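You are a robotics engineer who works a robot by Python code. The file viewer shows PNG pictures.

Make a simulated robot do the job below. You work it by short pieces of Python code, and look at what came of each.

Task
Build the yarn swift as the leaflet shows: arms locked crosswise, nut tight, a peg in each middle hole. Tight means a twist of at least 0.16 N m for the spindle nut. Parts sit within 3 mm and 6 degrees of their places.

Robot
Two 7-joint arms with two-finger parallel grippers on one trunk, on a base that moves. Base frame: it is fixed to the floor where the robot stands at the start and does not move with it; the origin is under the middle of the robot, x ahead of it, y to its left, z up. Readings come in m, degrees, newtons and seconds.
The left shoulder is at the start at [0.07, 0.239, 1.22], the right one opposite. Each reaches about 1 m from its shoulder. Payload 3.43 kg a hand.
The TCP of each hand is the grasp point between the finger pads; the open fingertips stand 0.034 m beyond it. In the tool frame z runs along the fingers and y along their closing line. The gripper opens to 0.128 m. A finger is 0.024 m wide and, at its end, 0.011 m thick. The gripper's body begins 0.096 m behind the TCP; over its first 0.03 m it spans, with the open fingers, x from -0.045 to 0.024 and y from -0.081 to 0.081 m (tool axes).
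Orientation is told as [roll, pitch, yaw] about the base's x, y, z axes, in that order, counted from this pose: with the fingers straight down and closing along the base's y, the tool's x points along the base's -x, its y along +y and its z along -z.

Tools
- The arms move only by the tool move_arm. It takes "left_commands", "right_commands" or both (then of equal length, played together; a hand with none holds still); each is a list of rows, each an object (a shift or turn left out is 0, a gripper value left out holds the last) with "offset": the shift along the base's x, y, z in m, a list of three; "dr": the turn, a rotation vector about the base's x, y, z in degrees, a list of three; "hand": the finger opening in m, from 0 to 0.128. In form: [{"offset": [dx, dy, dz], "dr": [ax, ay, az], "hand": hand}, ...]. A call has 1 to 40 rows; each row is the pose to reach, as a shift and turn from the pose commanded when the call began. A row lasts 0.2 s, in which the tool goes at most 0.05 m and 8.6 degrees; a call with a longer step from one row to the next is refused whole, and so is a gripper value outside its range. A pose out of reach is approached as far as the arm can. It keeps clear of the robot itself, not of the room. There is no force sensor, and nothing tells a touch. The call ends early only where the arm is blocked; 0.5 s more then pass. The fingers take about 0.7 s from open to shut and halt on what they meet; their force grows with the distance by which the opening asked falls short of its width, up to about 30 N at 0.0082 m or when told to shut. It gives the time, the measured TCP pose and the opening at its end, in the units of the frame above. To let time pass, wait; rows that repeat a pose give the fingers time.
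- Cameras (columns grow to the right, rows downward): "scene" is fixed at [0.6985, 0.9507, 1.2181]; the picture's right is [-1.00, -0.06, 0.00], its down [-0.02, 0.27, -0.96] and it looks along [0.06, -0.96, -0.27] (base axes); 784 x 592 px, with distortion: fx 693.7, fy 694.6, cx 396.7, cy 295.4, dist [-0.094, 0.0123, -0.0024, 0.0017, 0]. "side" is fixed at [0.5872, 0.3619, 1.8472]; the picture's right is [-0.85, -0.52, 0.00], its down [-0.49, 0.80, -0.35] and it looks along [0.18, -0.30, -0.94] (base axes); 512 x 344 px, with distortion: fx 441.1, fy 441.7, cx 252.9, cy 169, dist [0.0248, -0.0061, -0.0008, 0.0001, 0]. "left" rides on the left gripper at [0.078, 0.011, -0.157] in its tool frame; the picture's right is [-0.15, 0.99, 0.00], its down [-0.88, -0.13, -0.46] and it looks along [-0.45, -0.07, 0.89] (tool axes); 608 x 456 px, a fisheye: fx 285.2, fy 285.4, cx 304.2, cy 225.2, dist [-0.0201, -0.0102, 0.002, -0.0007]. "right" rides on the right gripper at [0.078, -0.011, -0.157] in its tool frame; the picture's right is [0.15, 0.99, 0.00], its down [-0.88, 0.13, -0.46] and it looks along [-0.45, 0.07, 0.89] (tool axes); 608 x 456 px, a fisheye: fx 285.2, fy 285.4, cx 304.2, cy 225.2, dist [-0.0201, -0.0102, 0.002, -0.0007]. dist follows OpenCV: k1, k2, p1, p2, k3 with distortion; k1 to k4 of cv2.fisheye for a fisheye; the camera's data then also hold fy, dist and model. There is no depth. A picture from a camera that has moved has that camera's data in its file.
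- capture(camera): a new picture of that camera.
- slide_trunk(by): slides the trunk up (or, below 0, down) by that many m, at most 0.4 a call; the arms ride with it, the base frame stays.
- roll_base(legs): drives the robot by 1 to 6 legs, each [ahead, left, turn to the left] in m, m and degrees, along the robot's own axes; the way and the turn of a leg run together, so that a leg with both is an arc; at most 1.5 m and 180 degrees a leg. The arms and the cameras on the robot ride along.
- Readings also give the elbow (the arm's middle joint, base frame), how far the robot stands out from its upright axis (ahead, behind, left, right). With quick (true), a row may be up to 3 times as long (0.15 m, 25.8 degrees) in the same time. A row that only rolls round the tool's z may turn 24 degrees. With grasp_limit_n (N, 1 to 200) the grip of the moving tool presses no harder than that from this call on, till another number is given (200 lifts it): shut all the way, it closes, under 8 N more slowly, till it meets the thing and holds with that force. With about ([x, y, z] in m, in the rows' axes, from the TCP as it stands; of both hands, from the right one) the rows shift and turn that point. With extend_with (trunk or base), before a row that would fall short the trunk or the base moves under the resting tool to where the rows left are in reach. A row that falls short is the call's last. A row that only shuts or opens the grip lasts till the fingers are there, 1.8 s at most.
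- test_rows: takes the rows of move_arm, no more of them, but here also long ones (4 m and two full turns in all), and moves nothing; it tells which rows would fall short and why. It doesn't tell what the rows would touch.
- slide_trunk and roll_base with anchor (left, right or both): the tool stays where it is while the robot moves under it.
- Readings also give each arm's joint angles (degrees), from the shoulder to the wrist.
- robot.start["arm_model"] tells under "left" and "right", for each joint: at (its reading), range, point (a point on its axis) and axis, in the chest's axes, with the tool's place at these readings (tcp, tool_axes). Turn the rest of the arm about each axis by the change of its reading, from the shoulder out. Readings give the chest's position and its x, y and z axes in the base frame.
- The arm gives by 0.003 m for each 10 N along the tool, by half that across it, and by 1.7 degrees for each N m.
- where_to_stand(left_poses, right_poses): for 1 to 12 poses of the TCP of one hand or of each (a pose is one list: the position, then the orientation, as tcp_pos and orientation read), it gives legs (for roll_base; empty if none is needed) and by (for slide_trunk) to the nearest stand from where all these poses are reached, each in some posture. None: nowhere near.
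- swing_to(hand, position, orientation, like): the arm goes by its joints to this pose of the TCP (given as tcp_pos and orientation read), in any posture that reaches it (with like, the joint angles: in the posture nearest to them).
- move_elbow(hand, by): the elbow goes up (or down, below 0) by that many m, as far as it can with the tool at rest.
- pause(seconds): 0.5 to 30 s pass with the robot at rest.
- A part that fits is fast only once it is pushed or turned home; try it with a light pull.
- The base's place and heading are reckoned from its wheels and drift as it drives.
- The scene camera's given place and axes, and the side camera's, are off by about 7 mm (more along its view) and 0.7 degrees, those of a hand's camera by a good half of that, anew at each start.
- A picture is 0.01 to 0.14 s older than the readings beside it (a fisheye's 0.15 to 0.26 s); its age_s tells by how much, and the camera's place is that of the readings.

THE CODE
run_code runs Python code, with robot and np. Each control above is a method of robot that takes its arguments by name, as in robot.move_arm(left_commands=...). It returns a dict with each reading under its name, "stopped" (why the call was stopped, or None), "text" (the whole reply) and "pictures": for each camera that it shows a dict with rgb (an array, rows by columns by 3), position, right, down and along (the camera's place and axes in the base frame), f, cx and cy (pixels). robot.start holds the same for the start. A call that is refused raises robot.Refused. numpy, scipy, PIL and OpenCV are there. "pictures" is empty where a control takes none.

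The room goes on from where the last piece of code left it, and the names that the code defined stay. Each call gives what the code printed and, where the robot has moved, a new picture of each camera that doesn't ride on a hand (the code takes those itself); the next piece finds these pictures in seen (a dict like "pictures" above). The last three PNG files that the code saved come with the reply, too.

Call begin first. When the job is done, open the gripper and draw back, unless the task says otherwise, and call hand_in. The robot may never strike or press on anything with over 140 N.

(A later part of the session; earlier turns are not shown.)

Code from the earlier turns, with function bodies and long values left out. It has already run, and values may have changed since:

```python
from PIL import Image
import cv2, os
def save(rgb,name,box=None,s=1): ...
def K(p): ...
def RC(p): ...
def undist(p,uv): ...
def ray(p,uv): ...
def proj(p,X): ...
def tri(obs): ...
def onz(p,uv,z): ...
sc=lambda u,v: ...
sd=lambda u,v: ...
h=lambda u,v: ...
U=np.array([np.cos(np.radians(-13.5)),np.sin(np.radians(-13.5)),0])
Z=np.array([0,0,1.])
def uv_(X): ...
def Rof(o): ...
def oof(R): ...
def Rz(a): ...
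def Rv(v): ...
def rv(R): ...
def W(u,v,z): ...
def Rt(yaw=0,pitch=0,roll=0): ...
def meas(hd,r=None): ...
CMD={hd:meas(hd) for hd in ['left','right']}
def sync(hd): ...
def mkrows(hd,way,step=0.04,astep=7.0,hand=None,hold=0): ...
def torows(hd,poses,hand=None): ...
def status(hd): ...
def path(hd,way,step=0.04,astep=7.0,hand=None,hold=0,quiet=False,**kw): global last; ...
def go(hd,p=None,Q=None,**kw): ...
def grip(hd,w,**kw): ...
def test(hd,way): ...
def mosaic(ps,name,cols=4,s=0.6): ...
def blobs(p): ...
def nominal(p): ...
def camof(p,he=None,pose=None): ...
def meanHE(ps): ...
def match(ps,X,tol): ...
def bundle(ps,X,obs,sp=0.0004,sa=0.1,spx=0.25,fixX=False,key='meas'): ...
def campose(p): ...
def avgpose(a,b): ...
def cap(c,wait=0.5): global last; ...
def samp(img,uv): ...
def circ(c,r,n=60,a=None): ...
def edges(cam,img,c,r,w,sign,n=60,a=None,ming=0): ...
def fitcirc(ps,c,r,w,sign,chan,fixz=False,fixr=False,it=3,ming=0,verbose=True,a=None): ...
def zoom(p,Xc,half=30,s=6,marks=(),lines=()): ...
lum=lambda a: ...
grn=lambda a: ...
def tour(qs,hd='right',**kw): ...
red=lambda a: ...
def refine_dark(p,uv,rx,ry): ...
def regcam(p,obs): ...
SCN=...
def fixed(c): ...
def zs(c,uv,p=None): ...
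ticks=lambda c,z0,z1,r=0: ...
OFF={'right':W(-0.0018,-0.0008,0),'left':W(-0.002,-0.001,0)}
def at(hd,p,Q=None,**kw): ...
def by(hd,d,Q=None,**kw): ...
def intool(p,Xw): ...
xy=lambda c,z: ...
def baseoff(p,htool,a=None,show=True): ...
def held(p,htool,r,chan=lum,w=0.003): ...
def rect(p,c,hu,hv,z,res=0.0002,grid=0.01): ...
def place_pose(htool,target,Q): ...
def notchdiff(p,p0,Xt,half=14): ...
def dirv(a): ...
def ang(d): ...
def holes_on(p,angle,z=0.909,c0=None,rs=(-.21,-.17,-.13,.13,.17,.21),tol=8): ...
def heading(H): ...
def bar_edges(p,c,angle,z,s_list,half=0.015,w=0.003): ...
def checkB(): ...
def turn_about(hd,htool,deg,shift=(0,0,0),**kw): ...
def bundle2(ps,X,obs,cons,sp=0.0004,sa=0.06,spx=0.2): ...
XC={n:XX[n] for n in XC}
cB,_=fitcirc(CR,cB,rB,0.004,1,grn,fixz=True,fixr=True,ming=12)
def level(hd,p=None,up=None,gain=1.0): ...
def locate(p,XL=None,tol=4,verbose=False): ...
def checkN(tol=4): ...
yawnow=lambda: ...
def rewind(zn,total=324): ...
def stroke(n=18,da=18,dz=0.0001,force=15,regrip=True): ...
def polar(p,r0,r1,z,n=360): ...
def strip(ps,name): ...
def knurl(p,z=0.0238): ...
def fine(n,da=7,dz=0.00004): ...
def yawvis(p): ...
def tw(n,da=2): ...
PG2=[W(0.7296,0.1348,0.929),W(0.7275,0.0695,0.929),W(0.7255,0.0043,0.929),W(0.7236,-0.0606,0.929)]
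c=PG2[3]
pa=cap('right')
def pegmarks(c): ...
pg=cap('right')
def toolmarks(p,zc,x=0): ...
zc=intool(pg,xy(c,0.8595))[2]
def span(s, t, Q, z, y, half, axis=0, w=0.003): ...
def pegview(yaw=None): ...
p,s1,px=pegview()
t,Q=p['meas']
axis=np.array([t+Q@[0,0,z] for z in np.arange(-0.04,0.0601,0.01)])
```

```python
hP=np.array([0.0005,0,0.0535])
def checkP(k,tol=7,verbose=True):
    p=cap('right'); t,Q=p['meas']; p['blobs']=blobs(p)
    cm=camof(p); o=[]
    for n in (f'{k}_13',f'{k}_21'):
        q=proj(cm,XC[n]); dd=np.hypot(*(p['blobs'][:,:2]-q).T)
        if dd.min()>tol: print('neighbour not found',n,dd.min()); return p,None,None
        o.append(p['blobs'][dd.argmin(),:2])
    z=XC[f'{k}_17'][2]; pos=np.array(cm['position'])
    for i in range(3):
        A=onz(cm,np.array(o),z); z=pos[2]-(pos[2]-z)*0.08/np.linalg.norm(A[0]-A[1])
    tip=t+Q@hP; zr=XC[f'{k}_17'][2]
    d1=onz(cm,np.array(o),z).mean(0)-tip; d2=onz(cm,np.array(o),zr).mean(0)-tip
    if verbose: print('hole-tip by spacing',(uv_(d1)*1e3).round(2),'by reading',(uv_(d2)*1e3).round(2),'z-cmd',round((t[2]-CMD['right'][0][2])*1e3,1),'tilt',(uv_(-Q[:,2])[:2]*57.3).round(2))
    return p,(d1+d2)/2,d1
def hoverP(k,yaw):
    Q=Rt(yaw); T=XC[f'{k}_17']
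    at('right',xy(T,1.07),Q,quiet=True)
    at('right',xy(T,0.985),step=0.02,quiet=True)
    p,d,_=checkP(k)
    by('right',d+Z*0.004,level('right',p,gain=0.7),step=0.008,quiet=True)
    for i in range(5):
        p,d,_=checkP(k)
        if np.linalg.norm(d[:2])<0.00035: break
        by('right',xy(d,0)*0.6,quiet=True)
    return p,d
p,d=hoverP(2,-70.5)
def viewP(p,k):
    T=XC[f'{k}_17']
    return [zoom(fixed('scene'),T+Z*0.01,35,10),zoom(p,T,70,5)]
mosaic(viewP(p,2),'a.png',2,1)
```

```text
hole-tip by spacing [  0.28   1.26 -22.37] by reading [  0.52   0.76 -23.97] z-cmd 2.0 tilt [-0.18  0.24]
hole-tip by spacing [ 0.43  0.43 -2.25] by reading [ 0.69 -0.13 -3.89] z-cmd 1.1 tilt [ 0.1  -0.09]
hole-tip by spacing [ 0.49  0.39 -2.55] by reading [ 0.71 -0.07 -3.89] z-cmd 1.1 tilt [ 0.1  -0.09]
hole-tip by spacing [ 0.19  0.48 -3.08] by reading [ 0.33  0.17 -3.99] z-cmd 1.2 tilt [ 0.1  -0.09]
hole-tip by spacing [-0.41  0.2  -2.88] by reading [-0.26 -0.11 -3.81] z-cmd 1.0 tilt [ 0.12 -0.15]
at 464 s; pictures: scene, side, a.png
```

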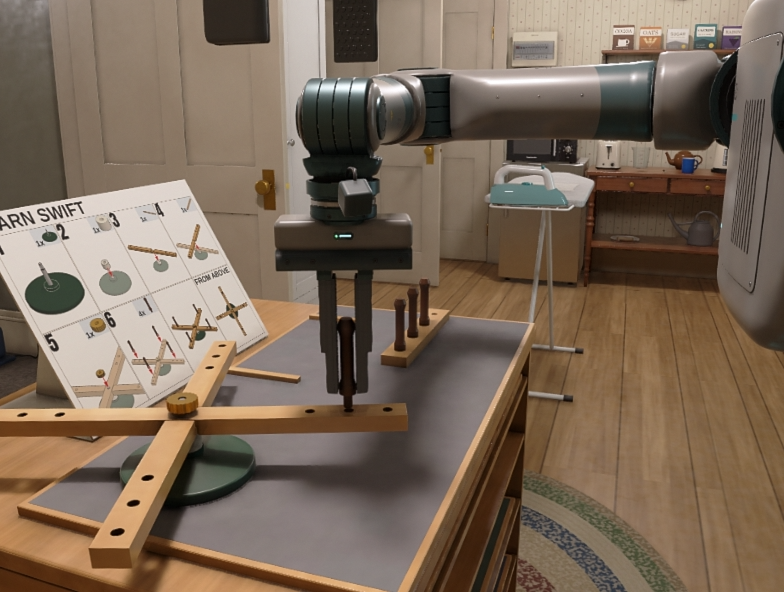

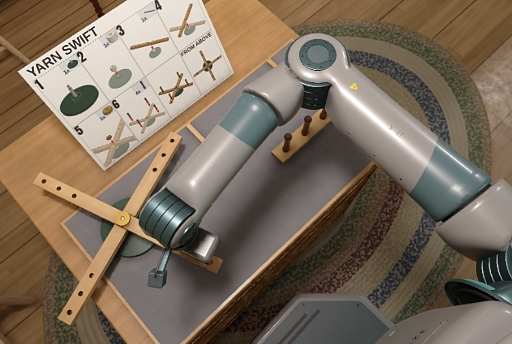

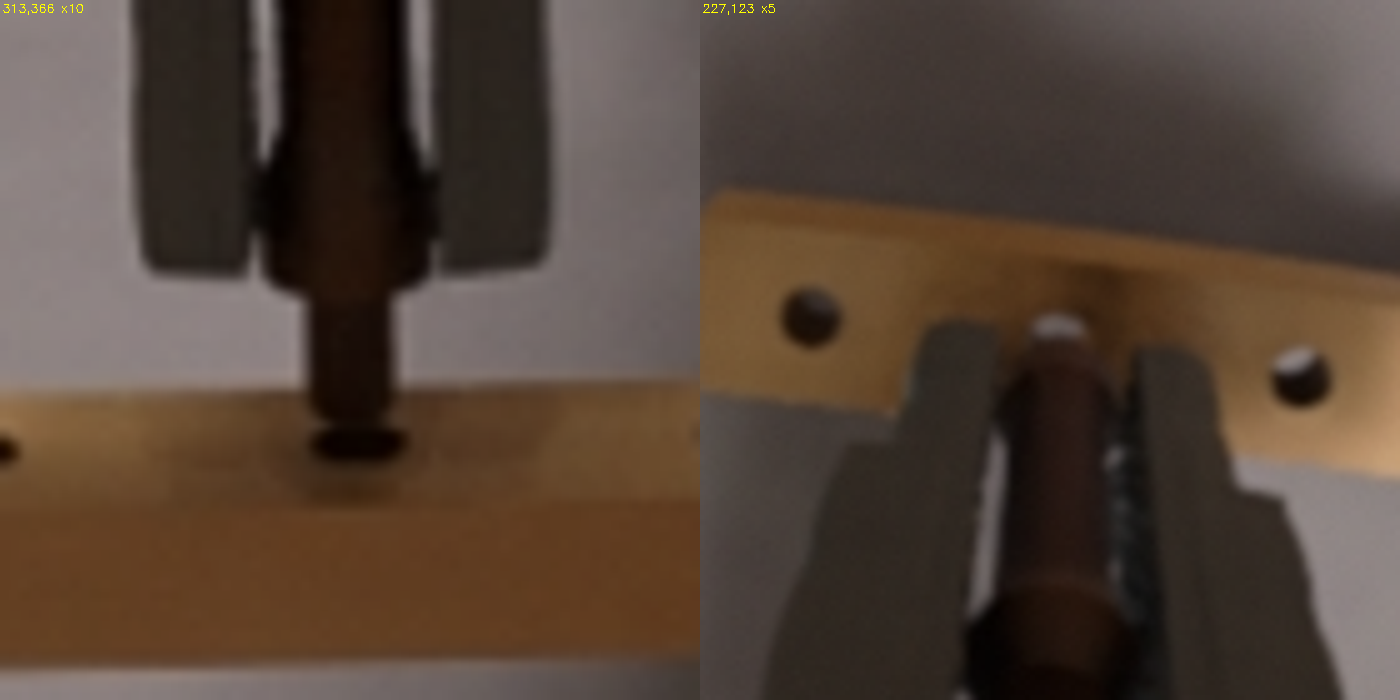

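```python
def armdip(s,s0,k):
    # vertical image shift of the outer hole of limb k in the scene picture, px
    q=proj(SCN,XC[f'{k}_21']); return refine_dark(s,q,7,4)-refine_dark(s0,q,7,4)
s0=fixed('scene')
by('right',W(-0.0004,0,0),quiet=True)
ims=[]
for i in range(4):
    by('right',[0,0,-0.002],quiet=True); p,d,d1=checkP(2); s1=fixed('scene'); dip=armdip(s1,s0,2); print('   dip',dip.round(2))
    ims.append(zoom(s1,XC['2_17']+Z*0.005,20,10))
    if abs(dip[1])>0.8: break
mosaic(ims,'a.png',4,1)
```

```text
hole-tip by spacing [-0.38  0.07 -1.04] by reading [-0.13 -0.48 -2.62] z-cmd 1.8 tilt [ 0.18 -0.11]
   dip [-0.04  0.  ]
hole-tip by spacing [-0.02 -0.03  1.57] by reading [ 0.13 -0.35  0.66] z-cmd 0.5 tilt [ 0.13 -0.08]
   dip [-0.01  0.  ]
hole-tip by spacing [-0.2   0.04  2.91] by reading [-0.04 -0.3   1.93] z-cmd 1.2 tilt [ 0.13 -0.14]
   dip [-0.02  0.01]
hole-tip by spacing [ 0.6  -0.18  4.87] by reading [ 0.74 -0.47  4.06] z-cmd 1.1 tilt [ 0.14 -0.11]
   dip [-0.1  0.1]
at 468 s; pictures: scene, side, a.png
```

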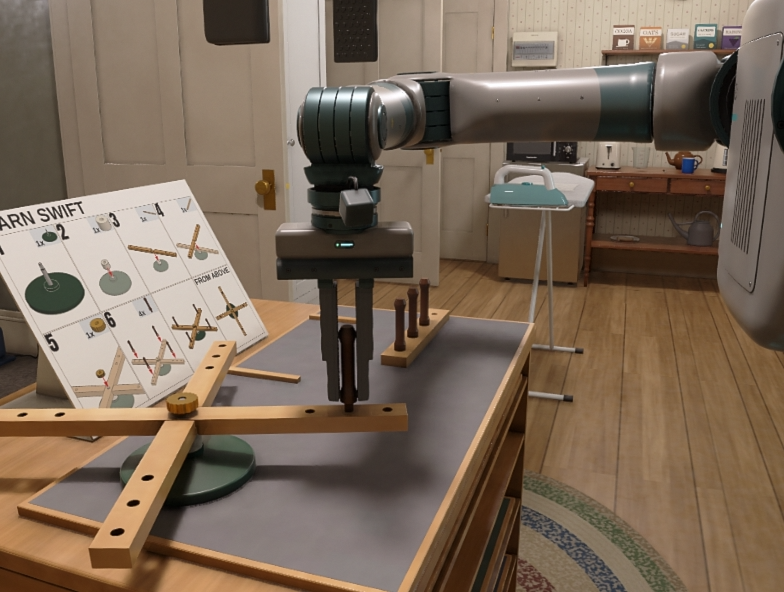

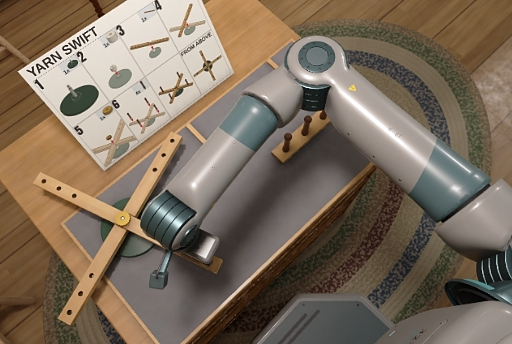

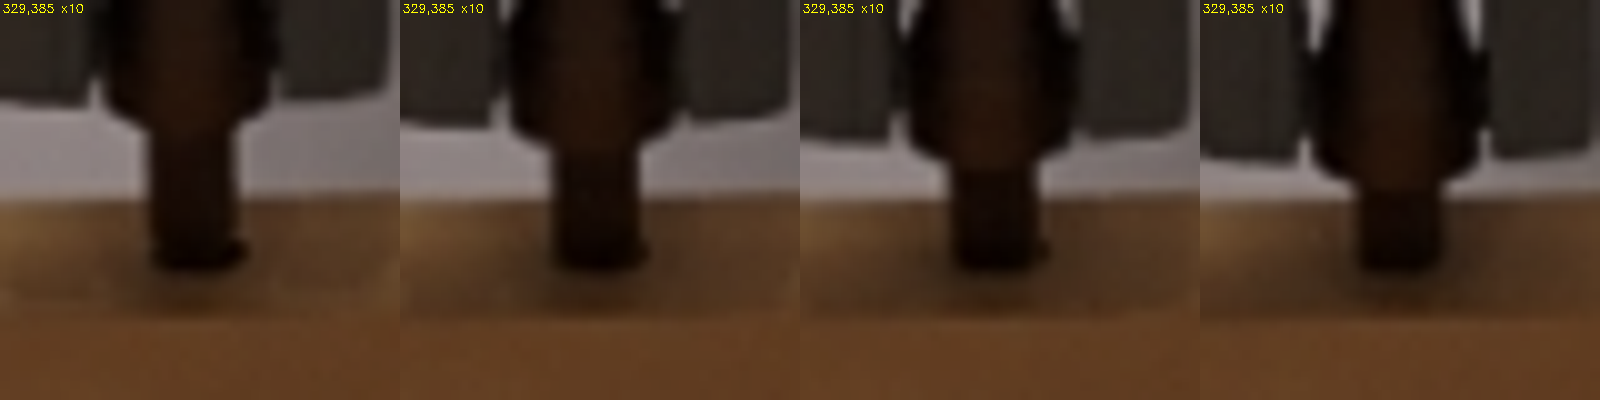

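```python
ims=[]
for dz in [0.003,0.003,0.002,0.001,0.001,0.001,0.001,0.001]:
    by('right',[0,0,-dz],step=0.002,quiet=True); p,d,d1=checkP(2); s1=fixed('scene'); dip=armdip(s1,s0,2); print('   dip',dip.round(2))
    ims.append(zoom(s1,XC['2_17']+Z*0.005,20,10))
    if abs(dip[1])>0.6: break
mosaic(ims,'a.png',4,1)
```

```text
hole-tip by spacing [ 0.09 -0.33  8.17] by reading [ 0.4  -1.01  6.31] z-cmd 1.9 tilt [ 0.14 -0.11]
   dip [-0.11  0.18]
hole-tip by spacing [ 0.4   0.56 11.05] by reading [0.6  0.13 9.86] z-cmd 1.3 tilt [ 0.14 -0.15]
   dip [-0.17  0.16]
hole-tip by spacing [-0.11  0.59 13.41] by reading [ 0.2  -0.07 11.6 ] z-cmd 1.6 tilt [ 0.1  -0.12]
   dip [-0.2   0.14]
hole-tip by spacing [-0.27  0.47 14.11] by reading [-0.04 -0.03 12.75] z-cmd 1.4 tilt [ 0.13 -0.15]
   dip [-0.09 -0.02]
hole-tip by spacing [-0.27  0.42 14.  ] by reading [-0.27  0.43 14.03] z-cmd 1.1 tilt [ 0.12 -0.09]
   dip [-0.11  1.26]
at 474 s; pictures: scene, side, a.png
```

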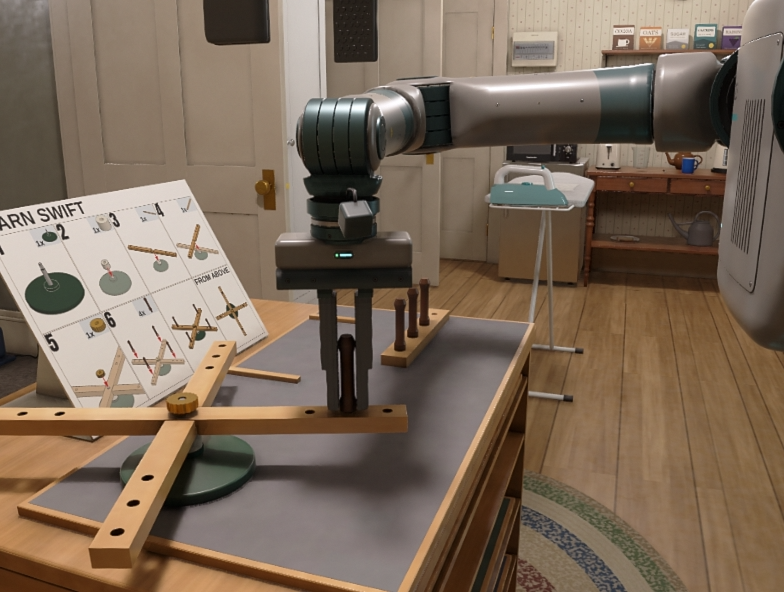

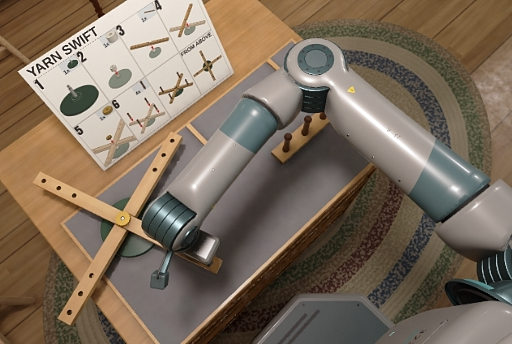

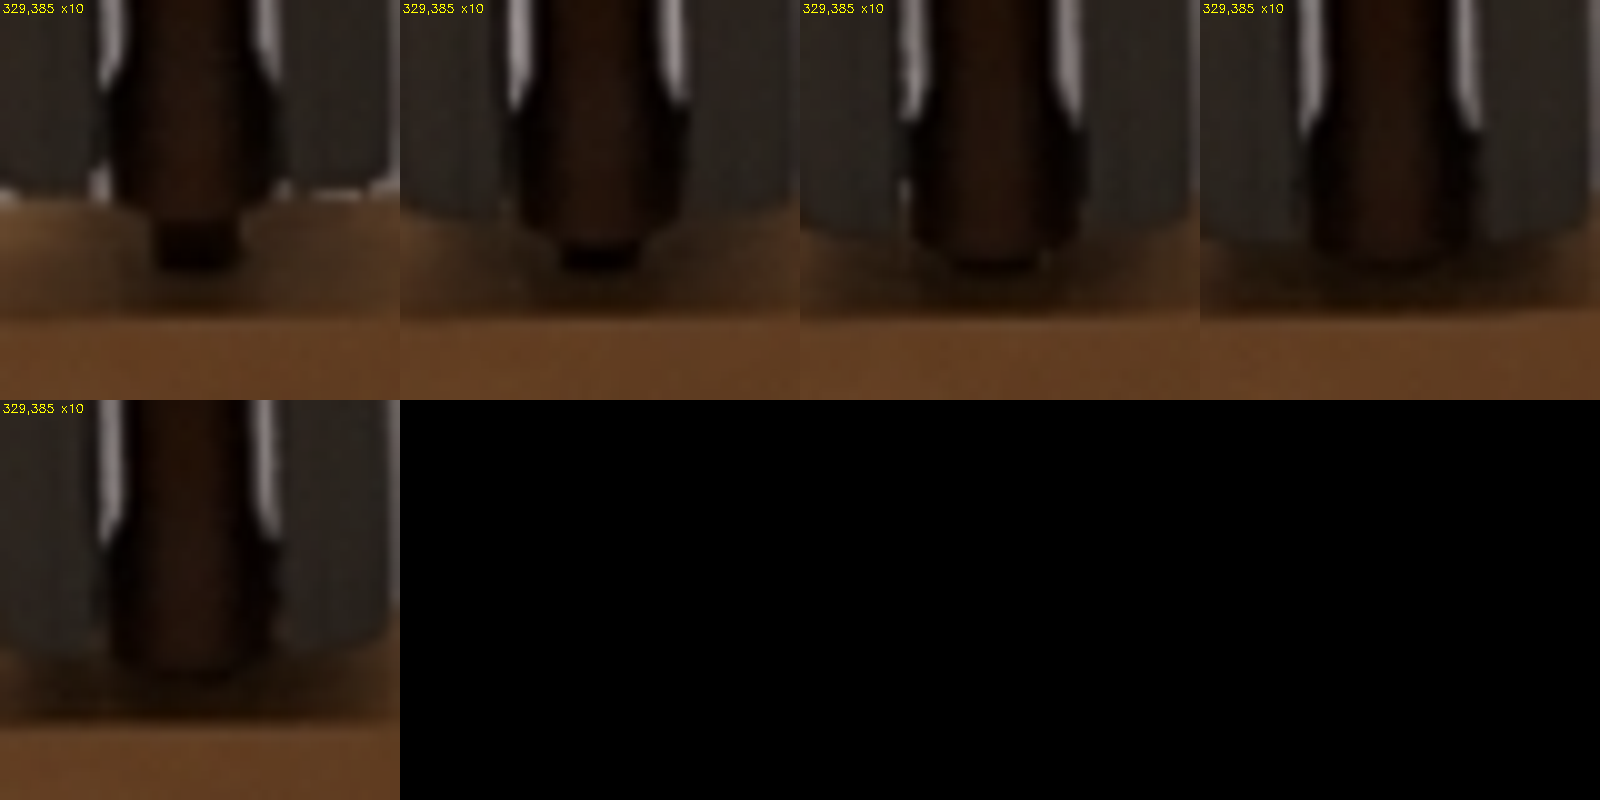

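```python
def baselift(s,s0):
    a=np.array([10,20,30,40,50,60,70.]); out=[]
    f=lambda q:cv2.GaussianBlur(q['rgb'][462:510,116:150].mean(2),(0,0),0.7).astype(np.float32)
    w=np.eye(2,3,dtype=np.float32)
    try: cv2.findTransformECC(f(s0),f(s),w,cv2.MOTION_TRANSLATION)
    except Exception as e: return None
    return w[:,2].round(2)
ims=[]
for i in range(5):
    by('right',[0,0,-0.001],quiet=True); p,d,d1=checkP(2,tol=10); s1=fixed('scene'); dip=armdip(s1,s0,2); bl=baselift(s1,s0); print('   dip',dip.round(2),'base',bl)
    im=zoom(s1,XC['2_17']+Z*0.003,20,10); ims.append(np.clip(im*2.2,0,255).astype(np.uint8))
    if bl is None or abs(bl[1])>0.4 or dip[1]>3.6: break
mosaic(ims,'a.png',5,1)
```

```text
hole-tip by spacing [-0.23  0.38 14.06] by reading [-0.32  0.58 14.6 ] z-cmd 1.6 tilt [ 0.15 -0.1 ]
   dip [-0.27  2.04] base [-0.09 -0.02]
hole-tip by spacing [ 0.49  0.14 15.91] by reading [ 0.46  0.18 16.03] z-cmd 1.1 tilt [ 0.12 -0.1 ]
   dip [-0.31  1.72] base [-0.13 -0.06]
hole-tip by spacing [-0.04 -0.04 15.94] by reading [-0.2   0.32 16.87] z-cmd 1.3 tilt [ 0.1 -0.1]
   dip [-0.25  3.2 ] base [-0.25 -0.01]
hole-tip by spacing [-0.03 -0.03 15.94] by reading [-0.19  0.32 16.88] z-cmd 2.3 tilt [ 0.1 -0.1]
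   dip [-0.25  3.16] base [-0.25 -0.02]
hole-tip by spacing [ 0.29  0.   16.  ] by reading [-0.22  1.11 18.95] z-cmd 1.2 tilt [ 0.14 -0.1 ]
   dip [ 3.68 -3.95] base [-0.31 -0.03]
at 479 s; pictures: scene, side, a.png
```

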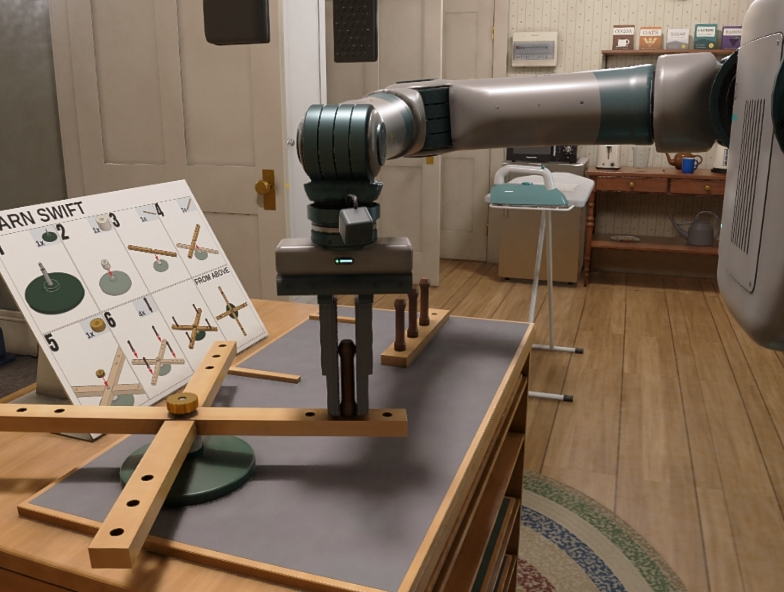

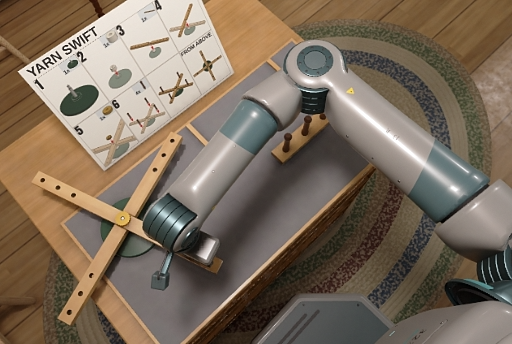

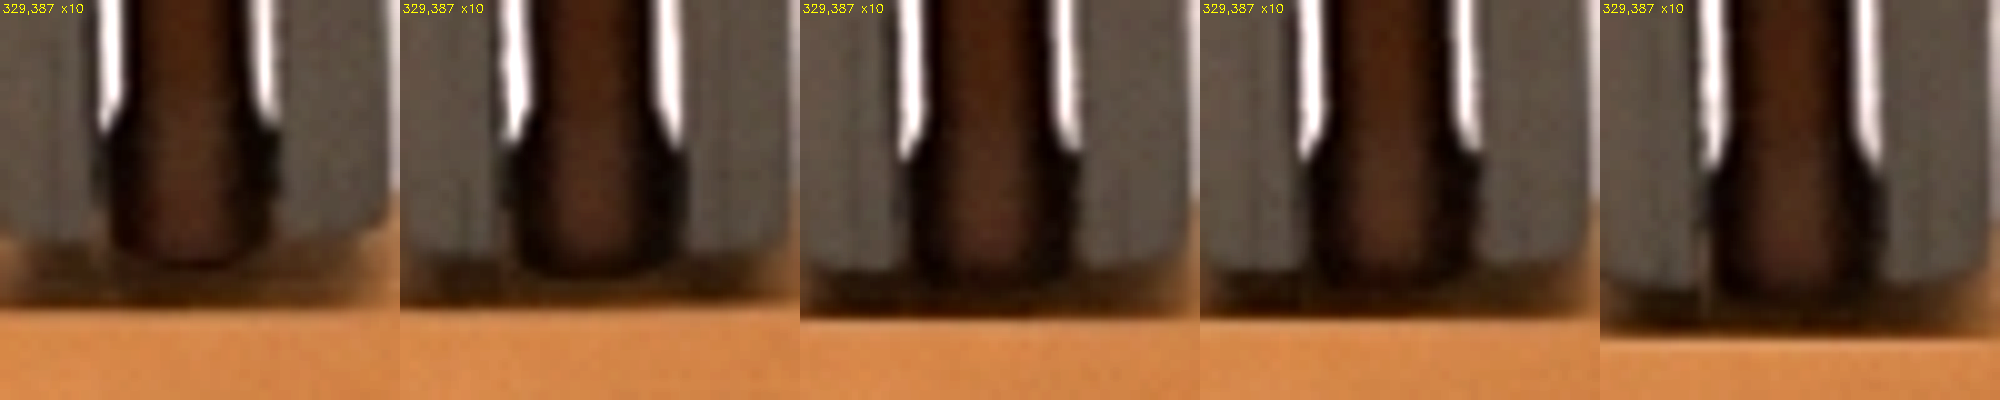

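```python
def armdip(s,s0,k,n='21'):
    q=proj(SCN,XC[f'{k}_{n}']); g=cv2.GaussianBlur(s['rgb'][:,:,0].astype(np.float32),(0,0),1.5)
    x0,y0=int(q[0])-8,int(q[1])-7; sub=g[y0:y0+16,x0:x0+17]
    cl=cv2.morphologyEx(g,cv2.MORPH_CLOSE,np.ones((1,21),np.uint8))[y0:y0+16,x0:x0+17]
    iy,ix=np.unravel_index((cl-sub).argmax(),sub.shape)
    return refine_dark(s,(x0+ix,y0+iy),7,3)-refine_dark(s0,q,7,3)
ims=[]
for dz in [0.002,0.0015,0.001,0.001,0.001]:
    by('right',[0,0,dz],quiet=True); p,d,d1=checkP(2,tol=10); s1=fixed('scene'); dip=armdip(s1,s0,2); bl=baselift(s1,s0); print('   dip',dip.round(2),'base',bl)
    im=zoom(s1,XC['2_17']+Z*0.003,20,10); ims.append(np.clip(im*2.2,0,255).astype(np.uint8))
mosaic(ims,'a.png',5,1)
```

```text
hole-tip by spacing [-0.01 -0.13 15.86] by reading [-0.31  0.52 17.59] z-cmd 0.6 tilt [ 0.15 -0.14]
   dip [-0.37  2.51] base [-0.2  0. ]
hole-tip by spacing [ 0.31 -0.16 16.05] by reading [ 0.52 -0.61 14.85] z-cmd 1.8 tilt [ 0.13 -0.1 ]
   dip [-0.34  0.07] base [-0.23 -0.02]
hole-tip by spacing [ 0.52  0.16 15.85] by reading [ 0.87 -0.58 13.85] z-cmd 1.8 tilt [ 0.07 -0.13]
   dip [-0.31 -0.62] base [-0.18 -0.01]
hole-tip by spacing [ 0.51  0.17 15.83] by reading [ 0.85 -0.55 13.9 ] z-cmd 0.8 tilt [ 0.08 -0.13]
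   dip [-0.4  -0.56] base [-0.14 -0.02]
hole-tip by spacing [ 0.23 -0.23 13.02] by reading [ 0.44 -0.68 11.8 ] z-cmd 1.9 tilt [ 0.04 -0.15]
   dip [-0.24  0.12] base [-0.19 -0.02]
at 484 s; pictures: scene, side, a.png
```

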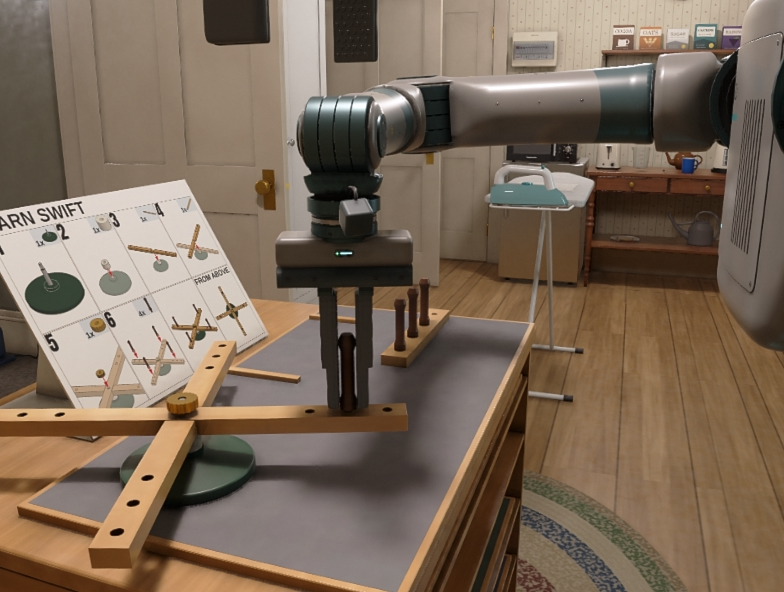

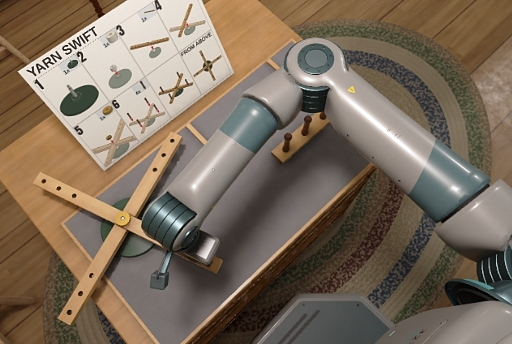

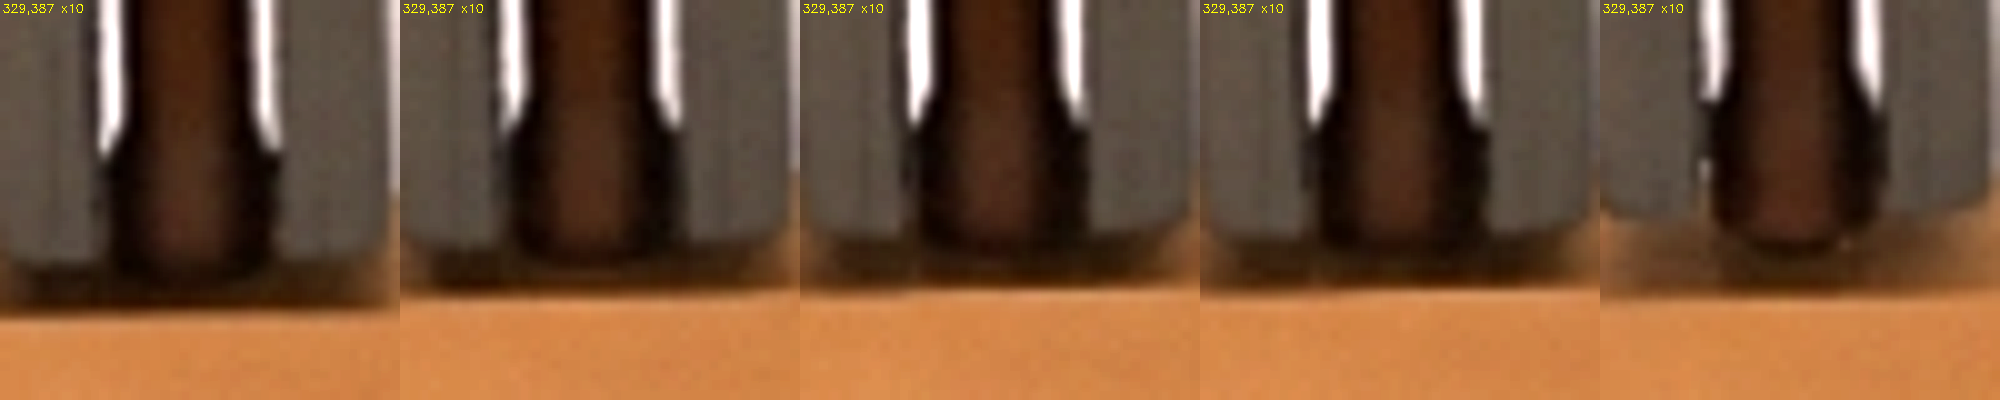

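```python
ims=[]
for dz in [0.003,0.002,0.002,0.0015,0.0015,0.001,0.001,0.001]:
    by('right',[0,0,-dz],step=0.0015,quiet=True); p,d,d1=checkP(2,tol=12); s1=fixed('scene'); dip=armdip(s1,s0,2); bl=baselift(s1,s0); print('   dip',dip.round(2),'base',bl)
    im=zoom(s1,XC['2_17']+Z*0.0,20,10); ims.append(np.clip(im*2.2,0,255).astype(np.uint8))
    if bl is None or abs(bl[1])>0.4 or p['meas'][0][2]-CMD['right'][0][2]>0.003: break
mosaic(ims,'a.png',4,1)
```

```text
hole-tip by spacing [ 0.3  -0.07 16.11] by reading [ 0.59 -0.69 14.47] z-cmd 2.2 tilt [ 0.14 -0.12]
   dip [-0.22  0.15] base [-0.17 -0.02]
hole-tip by spacing [-0.03  0.09 15.98] by reading [-0.13  0.29 16.52] z-cmd 2.2 tilt [ 0.08 -0.1 ]
   dip [-0.08  2.21] base [-0.07 -0.03]
hole-tip by spacing [-0.03  0.11 15.96] by reading [-0.4   0.92 18.13] z-cmd 2.5 tilt [ 0.14 -0.13]
   dip [-0.13  5.06] base [-0.23 -0.02]
hole-tip by spacing [ 0.38  0.37 15.75] by reading [-0.42  2.04 20.27] z-cmd 1.9 tilt [-0.03 -0.19]
   dip [-0.19  6.98] base [-0.2  -0.05]
hole-tip by spacing [ 0.35  0.32 15.62] by reading [-0.7   2.54 21.6 ] z-cmd 2.1 tilt [ 0.05 -0.14]
   dip [-0.28  7.85] base [0.2 0. ]
hole-tip by spacing [ 0.3   0.24 15.49] by reading [-1.06  3.17 23.35] z-cmd 1.3 tilt [ 0.15 -0.14]
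   dip [-0.38  9.94] base [0.45 0.  ]
hole-tip by spacing [ 0.36  0.15 15.31] by reading [-1.1   3.3  23.75] z-cmd 1.9 tilt [ 0.17 -0.13]
   dip [-0.5  10.71] base [0.79 0.08]
hole-tip by spacing [ 0.37  0.34 15.53] by reading [-1.38  3.99 25.35] z-cmd 1.3 tilt [-0.09 -0.16]
   dip [6.16 3.6 ] base [0.18 0.1 ]
at 493 s; pictures: scene, side, a.png
```

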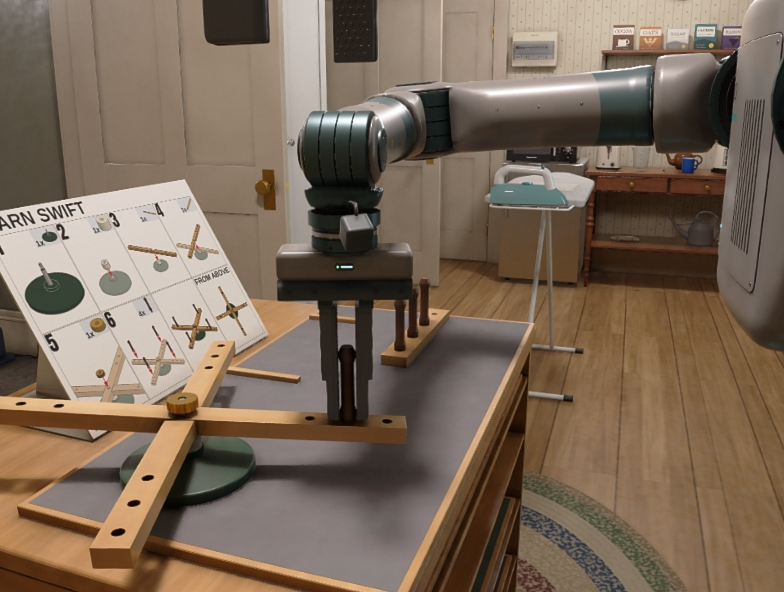

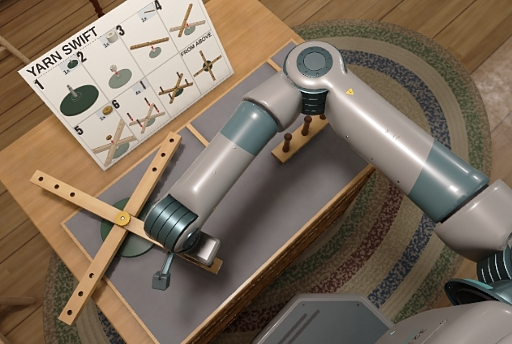

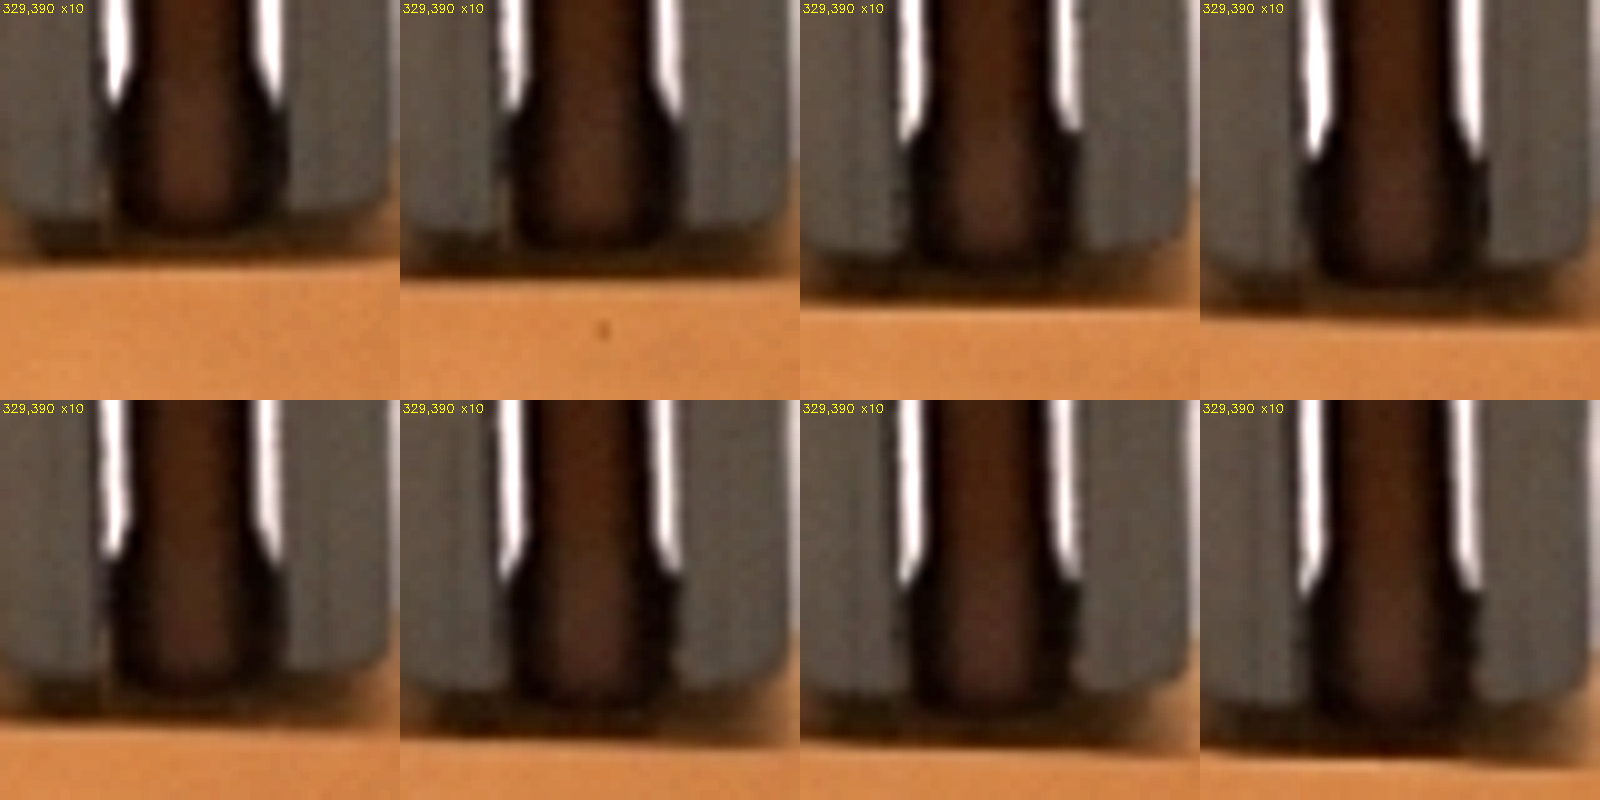

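```python
by('right',[0,0,0.0088],step=0.0015,quiet=True); p,d,d1=checkP(2,tol=12); s1=fixed('scene'); print(armdip(s1,s0,2))
grip('right',0.036,quiet=True)
p,d,d1=checkP(2,tol=12); s1=fixed('scene'); print(armdip(s1,s0,2))
by('right',[0,0,0.11],step=0.02)
s1=fixed('scene'); print(armdip(s1,s0,2))
T=XC['2_17']
mosaic([zoom(s1,T+Z*0.035,55,8,marks=[ticks(T,T[2],T[2]+0.08),circ(T,0.0094,16)]),zoom(s1,xy(cB,0.905),55,8)],'a.png',2,1)
```

```text
hole-tip by spacing [ 0.01  0.12 16.06] by reading [-0.26  0.71 17.63] z-cmd 0.2 tilt [ 0.17 -0.11]
[-0.4955  2.3222]
neighbour not found 2_13 107.4423454667082
[-0.5283  0.5198]
right uvz [0.6913 0.4653 1.0556] ori [ -0.1   0.1 -70.7] err mm [-1.5 -0.8  1.3] deg [-0.1  0.  -0.2] open 0.0357 J [96.7, 8.8, -86.0, 105.6, -82.3, 92.9, -12.1]
[-0.5198  0.5452]
at 498 s; pictures: scene, side, a.png
```

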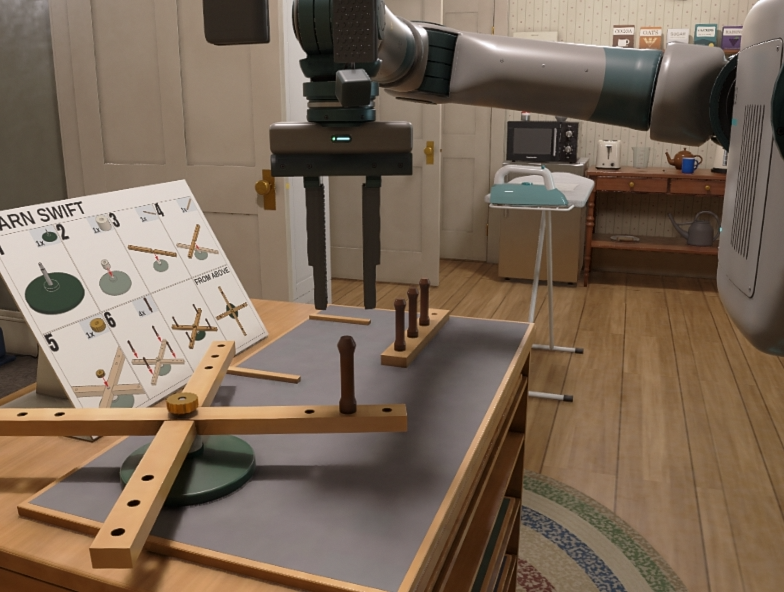

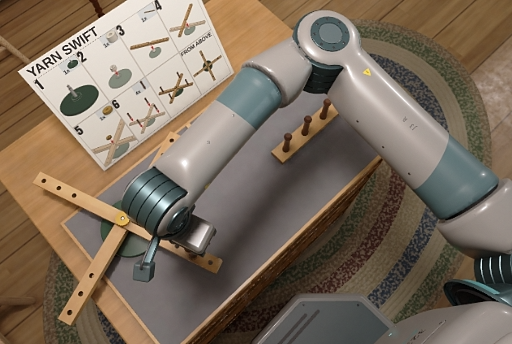

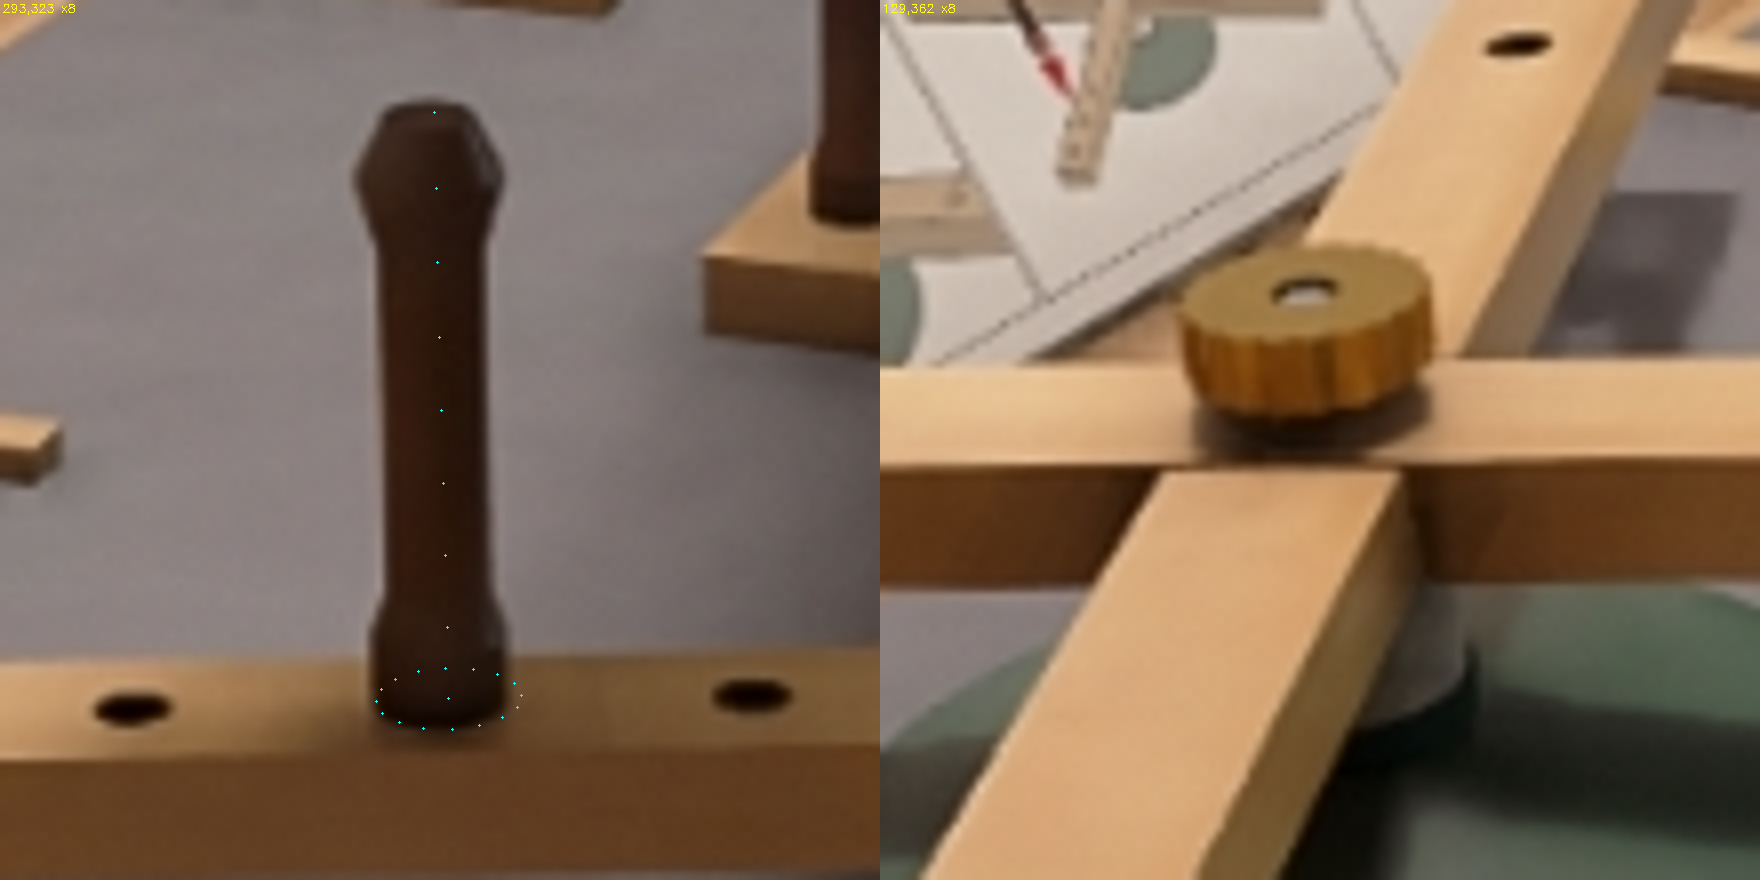

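```python
def pickpeg(c,yaw=-92):
    at('right',xy(c,1.07),Rt(yaw),hand=0.036,quiet=True)
    at('right',xy(c,1.0)+Rz(yaw)@U*0.081,quiet=True)
    p=cap('right')
    c2,r_=fitcirc([p],c,0.0092,0.003,1,lambda a:a[:,:,1],fixz=True)
    c2,r_=fitcirc([p],c2,r_,0.0015,1,lambda a:a[:,:,1],fixz=True)
    assert abs(r_-0.0093)<0.0005
    at('right',xy(c2,1.0),level('right',p,gain=0.7),quiet=True)
    at('right',xy(c2,0.93),step=0.02,quiet=True)
    p=cap('right'); e=c2-p['meas'][0]; print('off',uv_(e))
    by('right',xy(e*0.6,0.896-p['meas'][0][2]),step=0.012)
    grip('right',0.0,grasp_limit_n=20)
    pg=cap('right'); zc=intool(pg,xy(c2,0.8595)); print('collar in tool',zc)
    by('right',[0,0,0.03],step=0.005,quiet=True)
    by('right',[0,0,0.15],step=0.03,quiet=True)
    return pg,np.array([zc[0],0,zc[2]+0.0174])
pg,hP=pickpeg(PG2[2])
go('right',W(0.66,0.39,1.085),Rt(-40),quiet=True)
p,s1,px=pegview(); t,Q=p['meas']; print(hP)
axis=np.array([t+Q@[0,0,z] for z in np.arange(-0.04,0.0601,0.01)])
mosaic([zoom(s1,t+Q@[0,0,0.025],42,10,marks=[axis]),zoom(pg,pg['meas'][0],70,6,marks=toolmarks(pg,hP[2]-0.0174))],'a.png',2,1)
```

```text
c [0.7252 0.0053 0.929 ] r 0.00929 med res mm 0.05 n [60]
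c [0.7252 0.0053 0.929 ] r 0.00928 med res mm 0.06 n [60]
off [ 0.0015  0.0008 -0.0015]
right uvz [0.7253 0.0065 0.8963] ori [  0.   -0.1 -92. ] err mm [-2.2 -0.3  1.6] deg [-0.1 -0.1  0. ] open 0.0357 J [78.1, 65.8, -89.0, 113.1, -98.7, 82.9, -40.2]
right uvz [0.7258 0.0064 0.8964] ori [  0.   -0.2 -91.8] err mm [-1.8 -0.4  1.7] deg [-0.2 -0.   0.2] open 0.018 J [78.1, 65.7, -88.9, 112.9, -98.5, 83.0, -40.3]
collar in tool [-0.0001 -0.      0.0367]
finger (np.float64(-0.17), np.float64(24.88)) (np.float64(-0.16), np.float64(25.11)) pin (np.float64(-1.7), np.float64(8.65)) => pin x mm -1.54
[-0.0001  0.      0.0541]
at 517 s; pictures: scene, side, a.png
```

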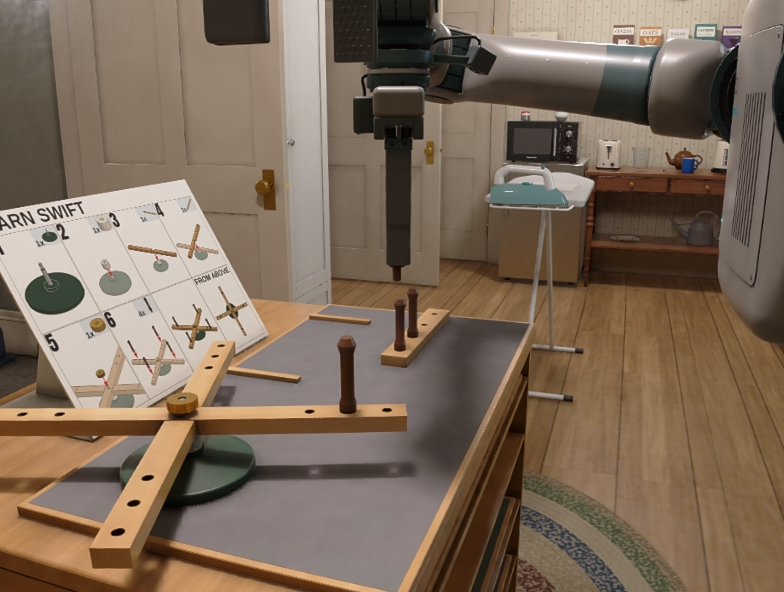

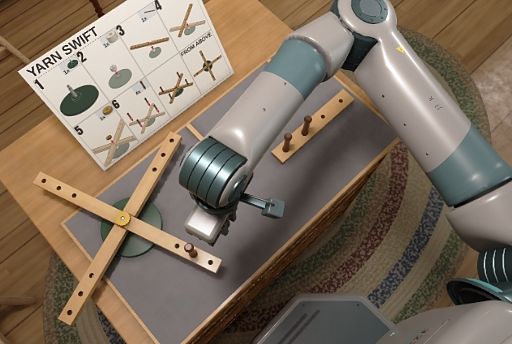

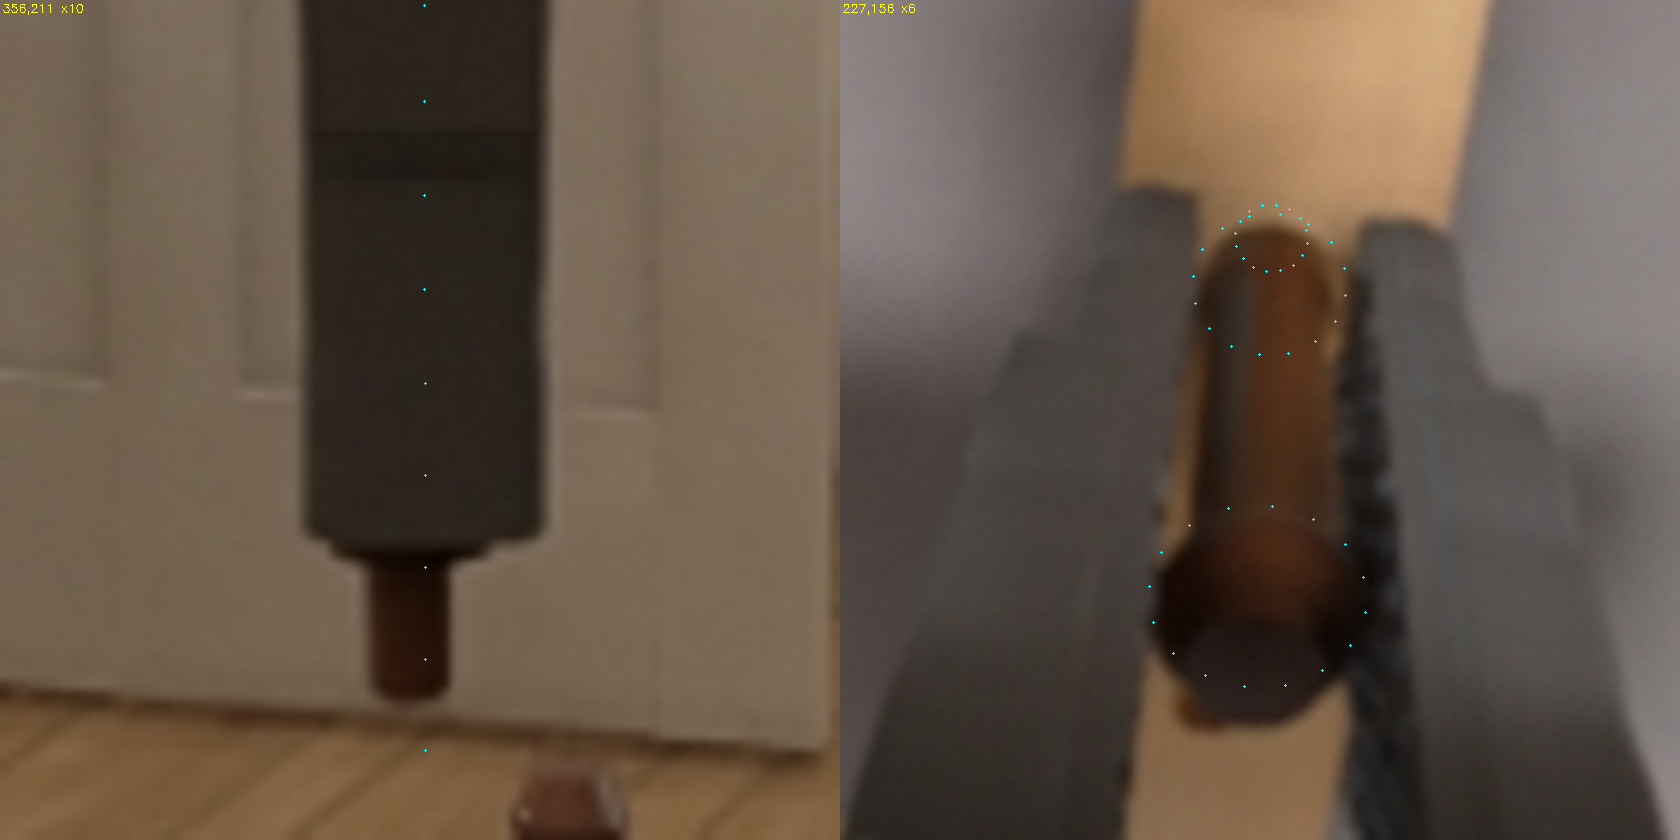

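```python
hP=np.array([-0.0014,0,0.054])
by('right',[0,0,-0.005],quiet=True)
p,d=hoverP(3,19.3)
mosaic(viewP(p,3),'a.png',2,1)
```

```text
hole-tip by spacing [ -0.92   0.26 -22.23] by reading [ -0.73   0.35 -22.82] z-cmd 1.0 tilt [-0.04 -0.04]
hole-tip by spacing [ 0.19  0.39 -2.74] by reading [ 0.57  0.57 -3.82] z-cmd 0.5 tilt [-0.02 -0.08]
hole-tip by spacing [ 0.11  0.33 -2.92] by reading [ 0.49  0.5  -3.97] z-cmd 0.7 tilt [-0.02 -0.08]
hole-tip by spacing [ 0.21  0.35 -3.05] by reading [ 0.54  0.5  -3.97] z-cmd 0.7 tilt [-0.02 -0.08]
hole-tip by spacing [-0.06 -0.34 -3.23] by reading [ 0.4  -0.13 -4.54] z-cmd 1.2 tilt [-0.04 -0.07]
at 527 s; pictures: scene, side, a.png
```

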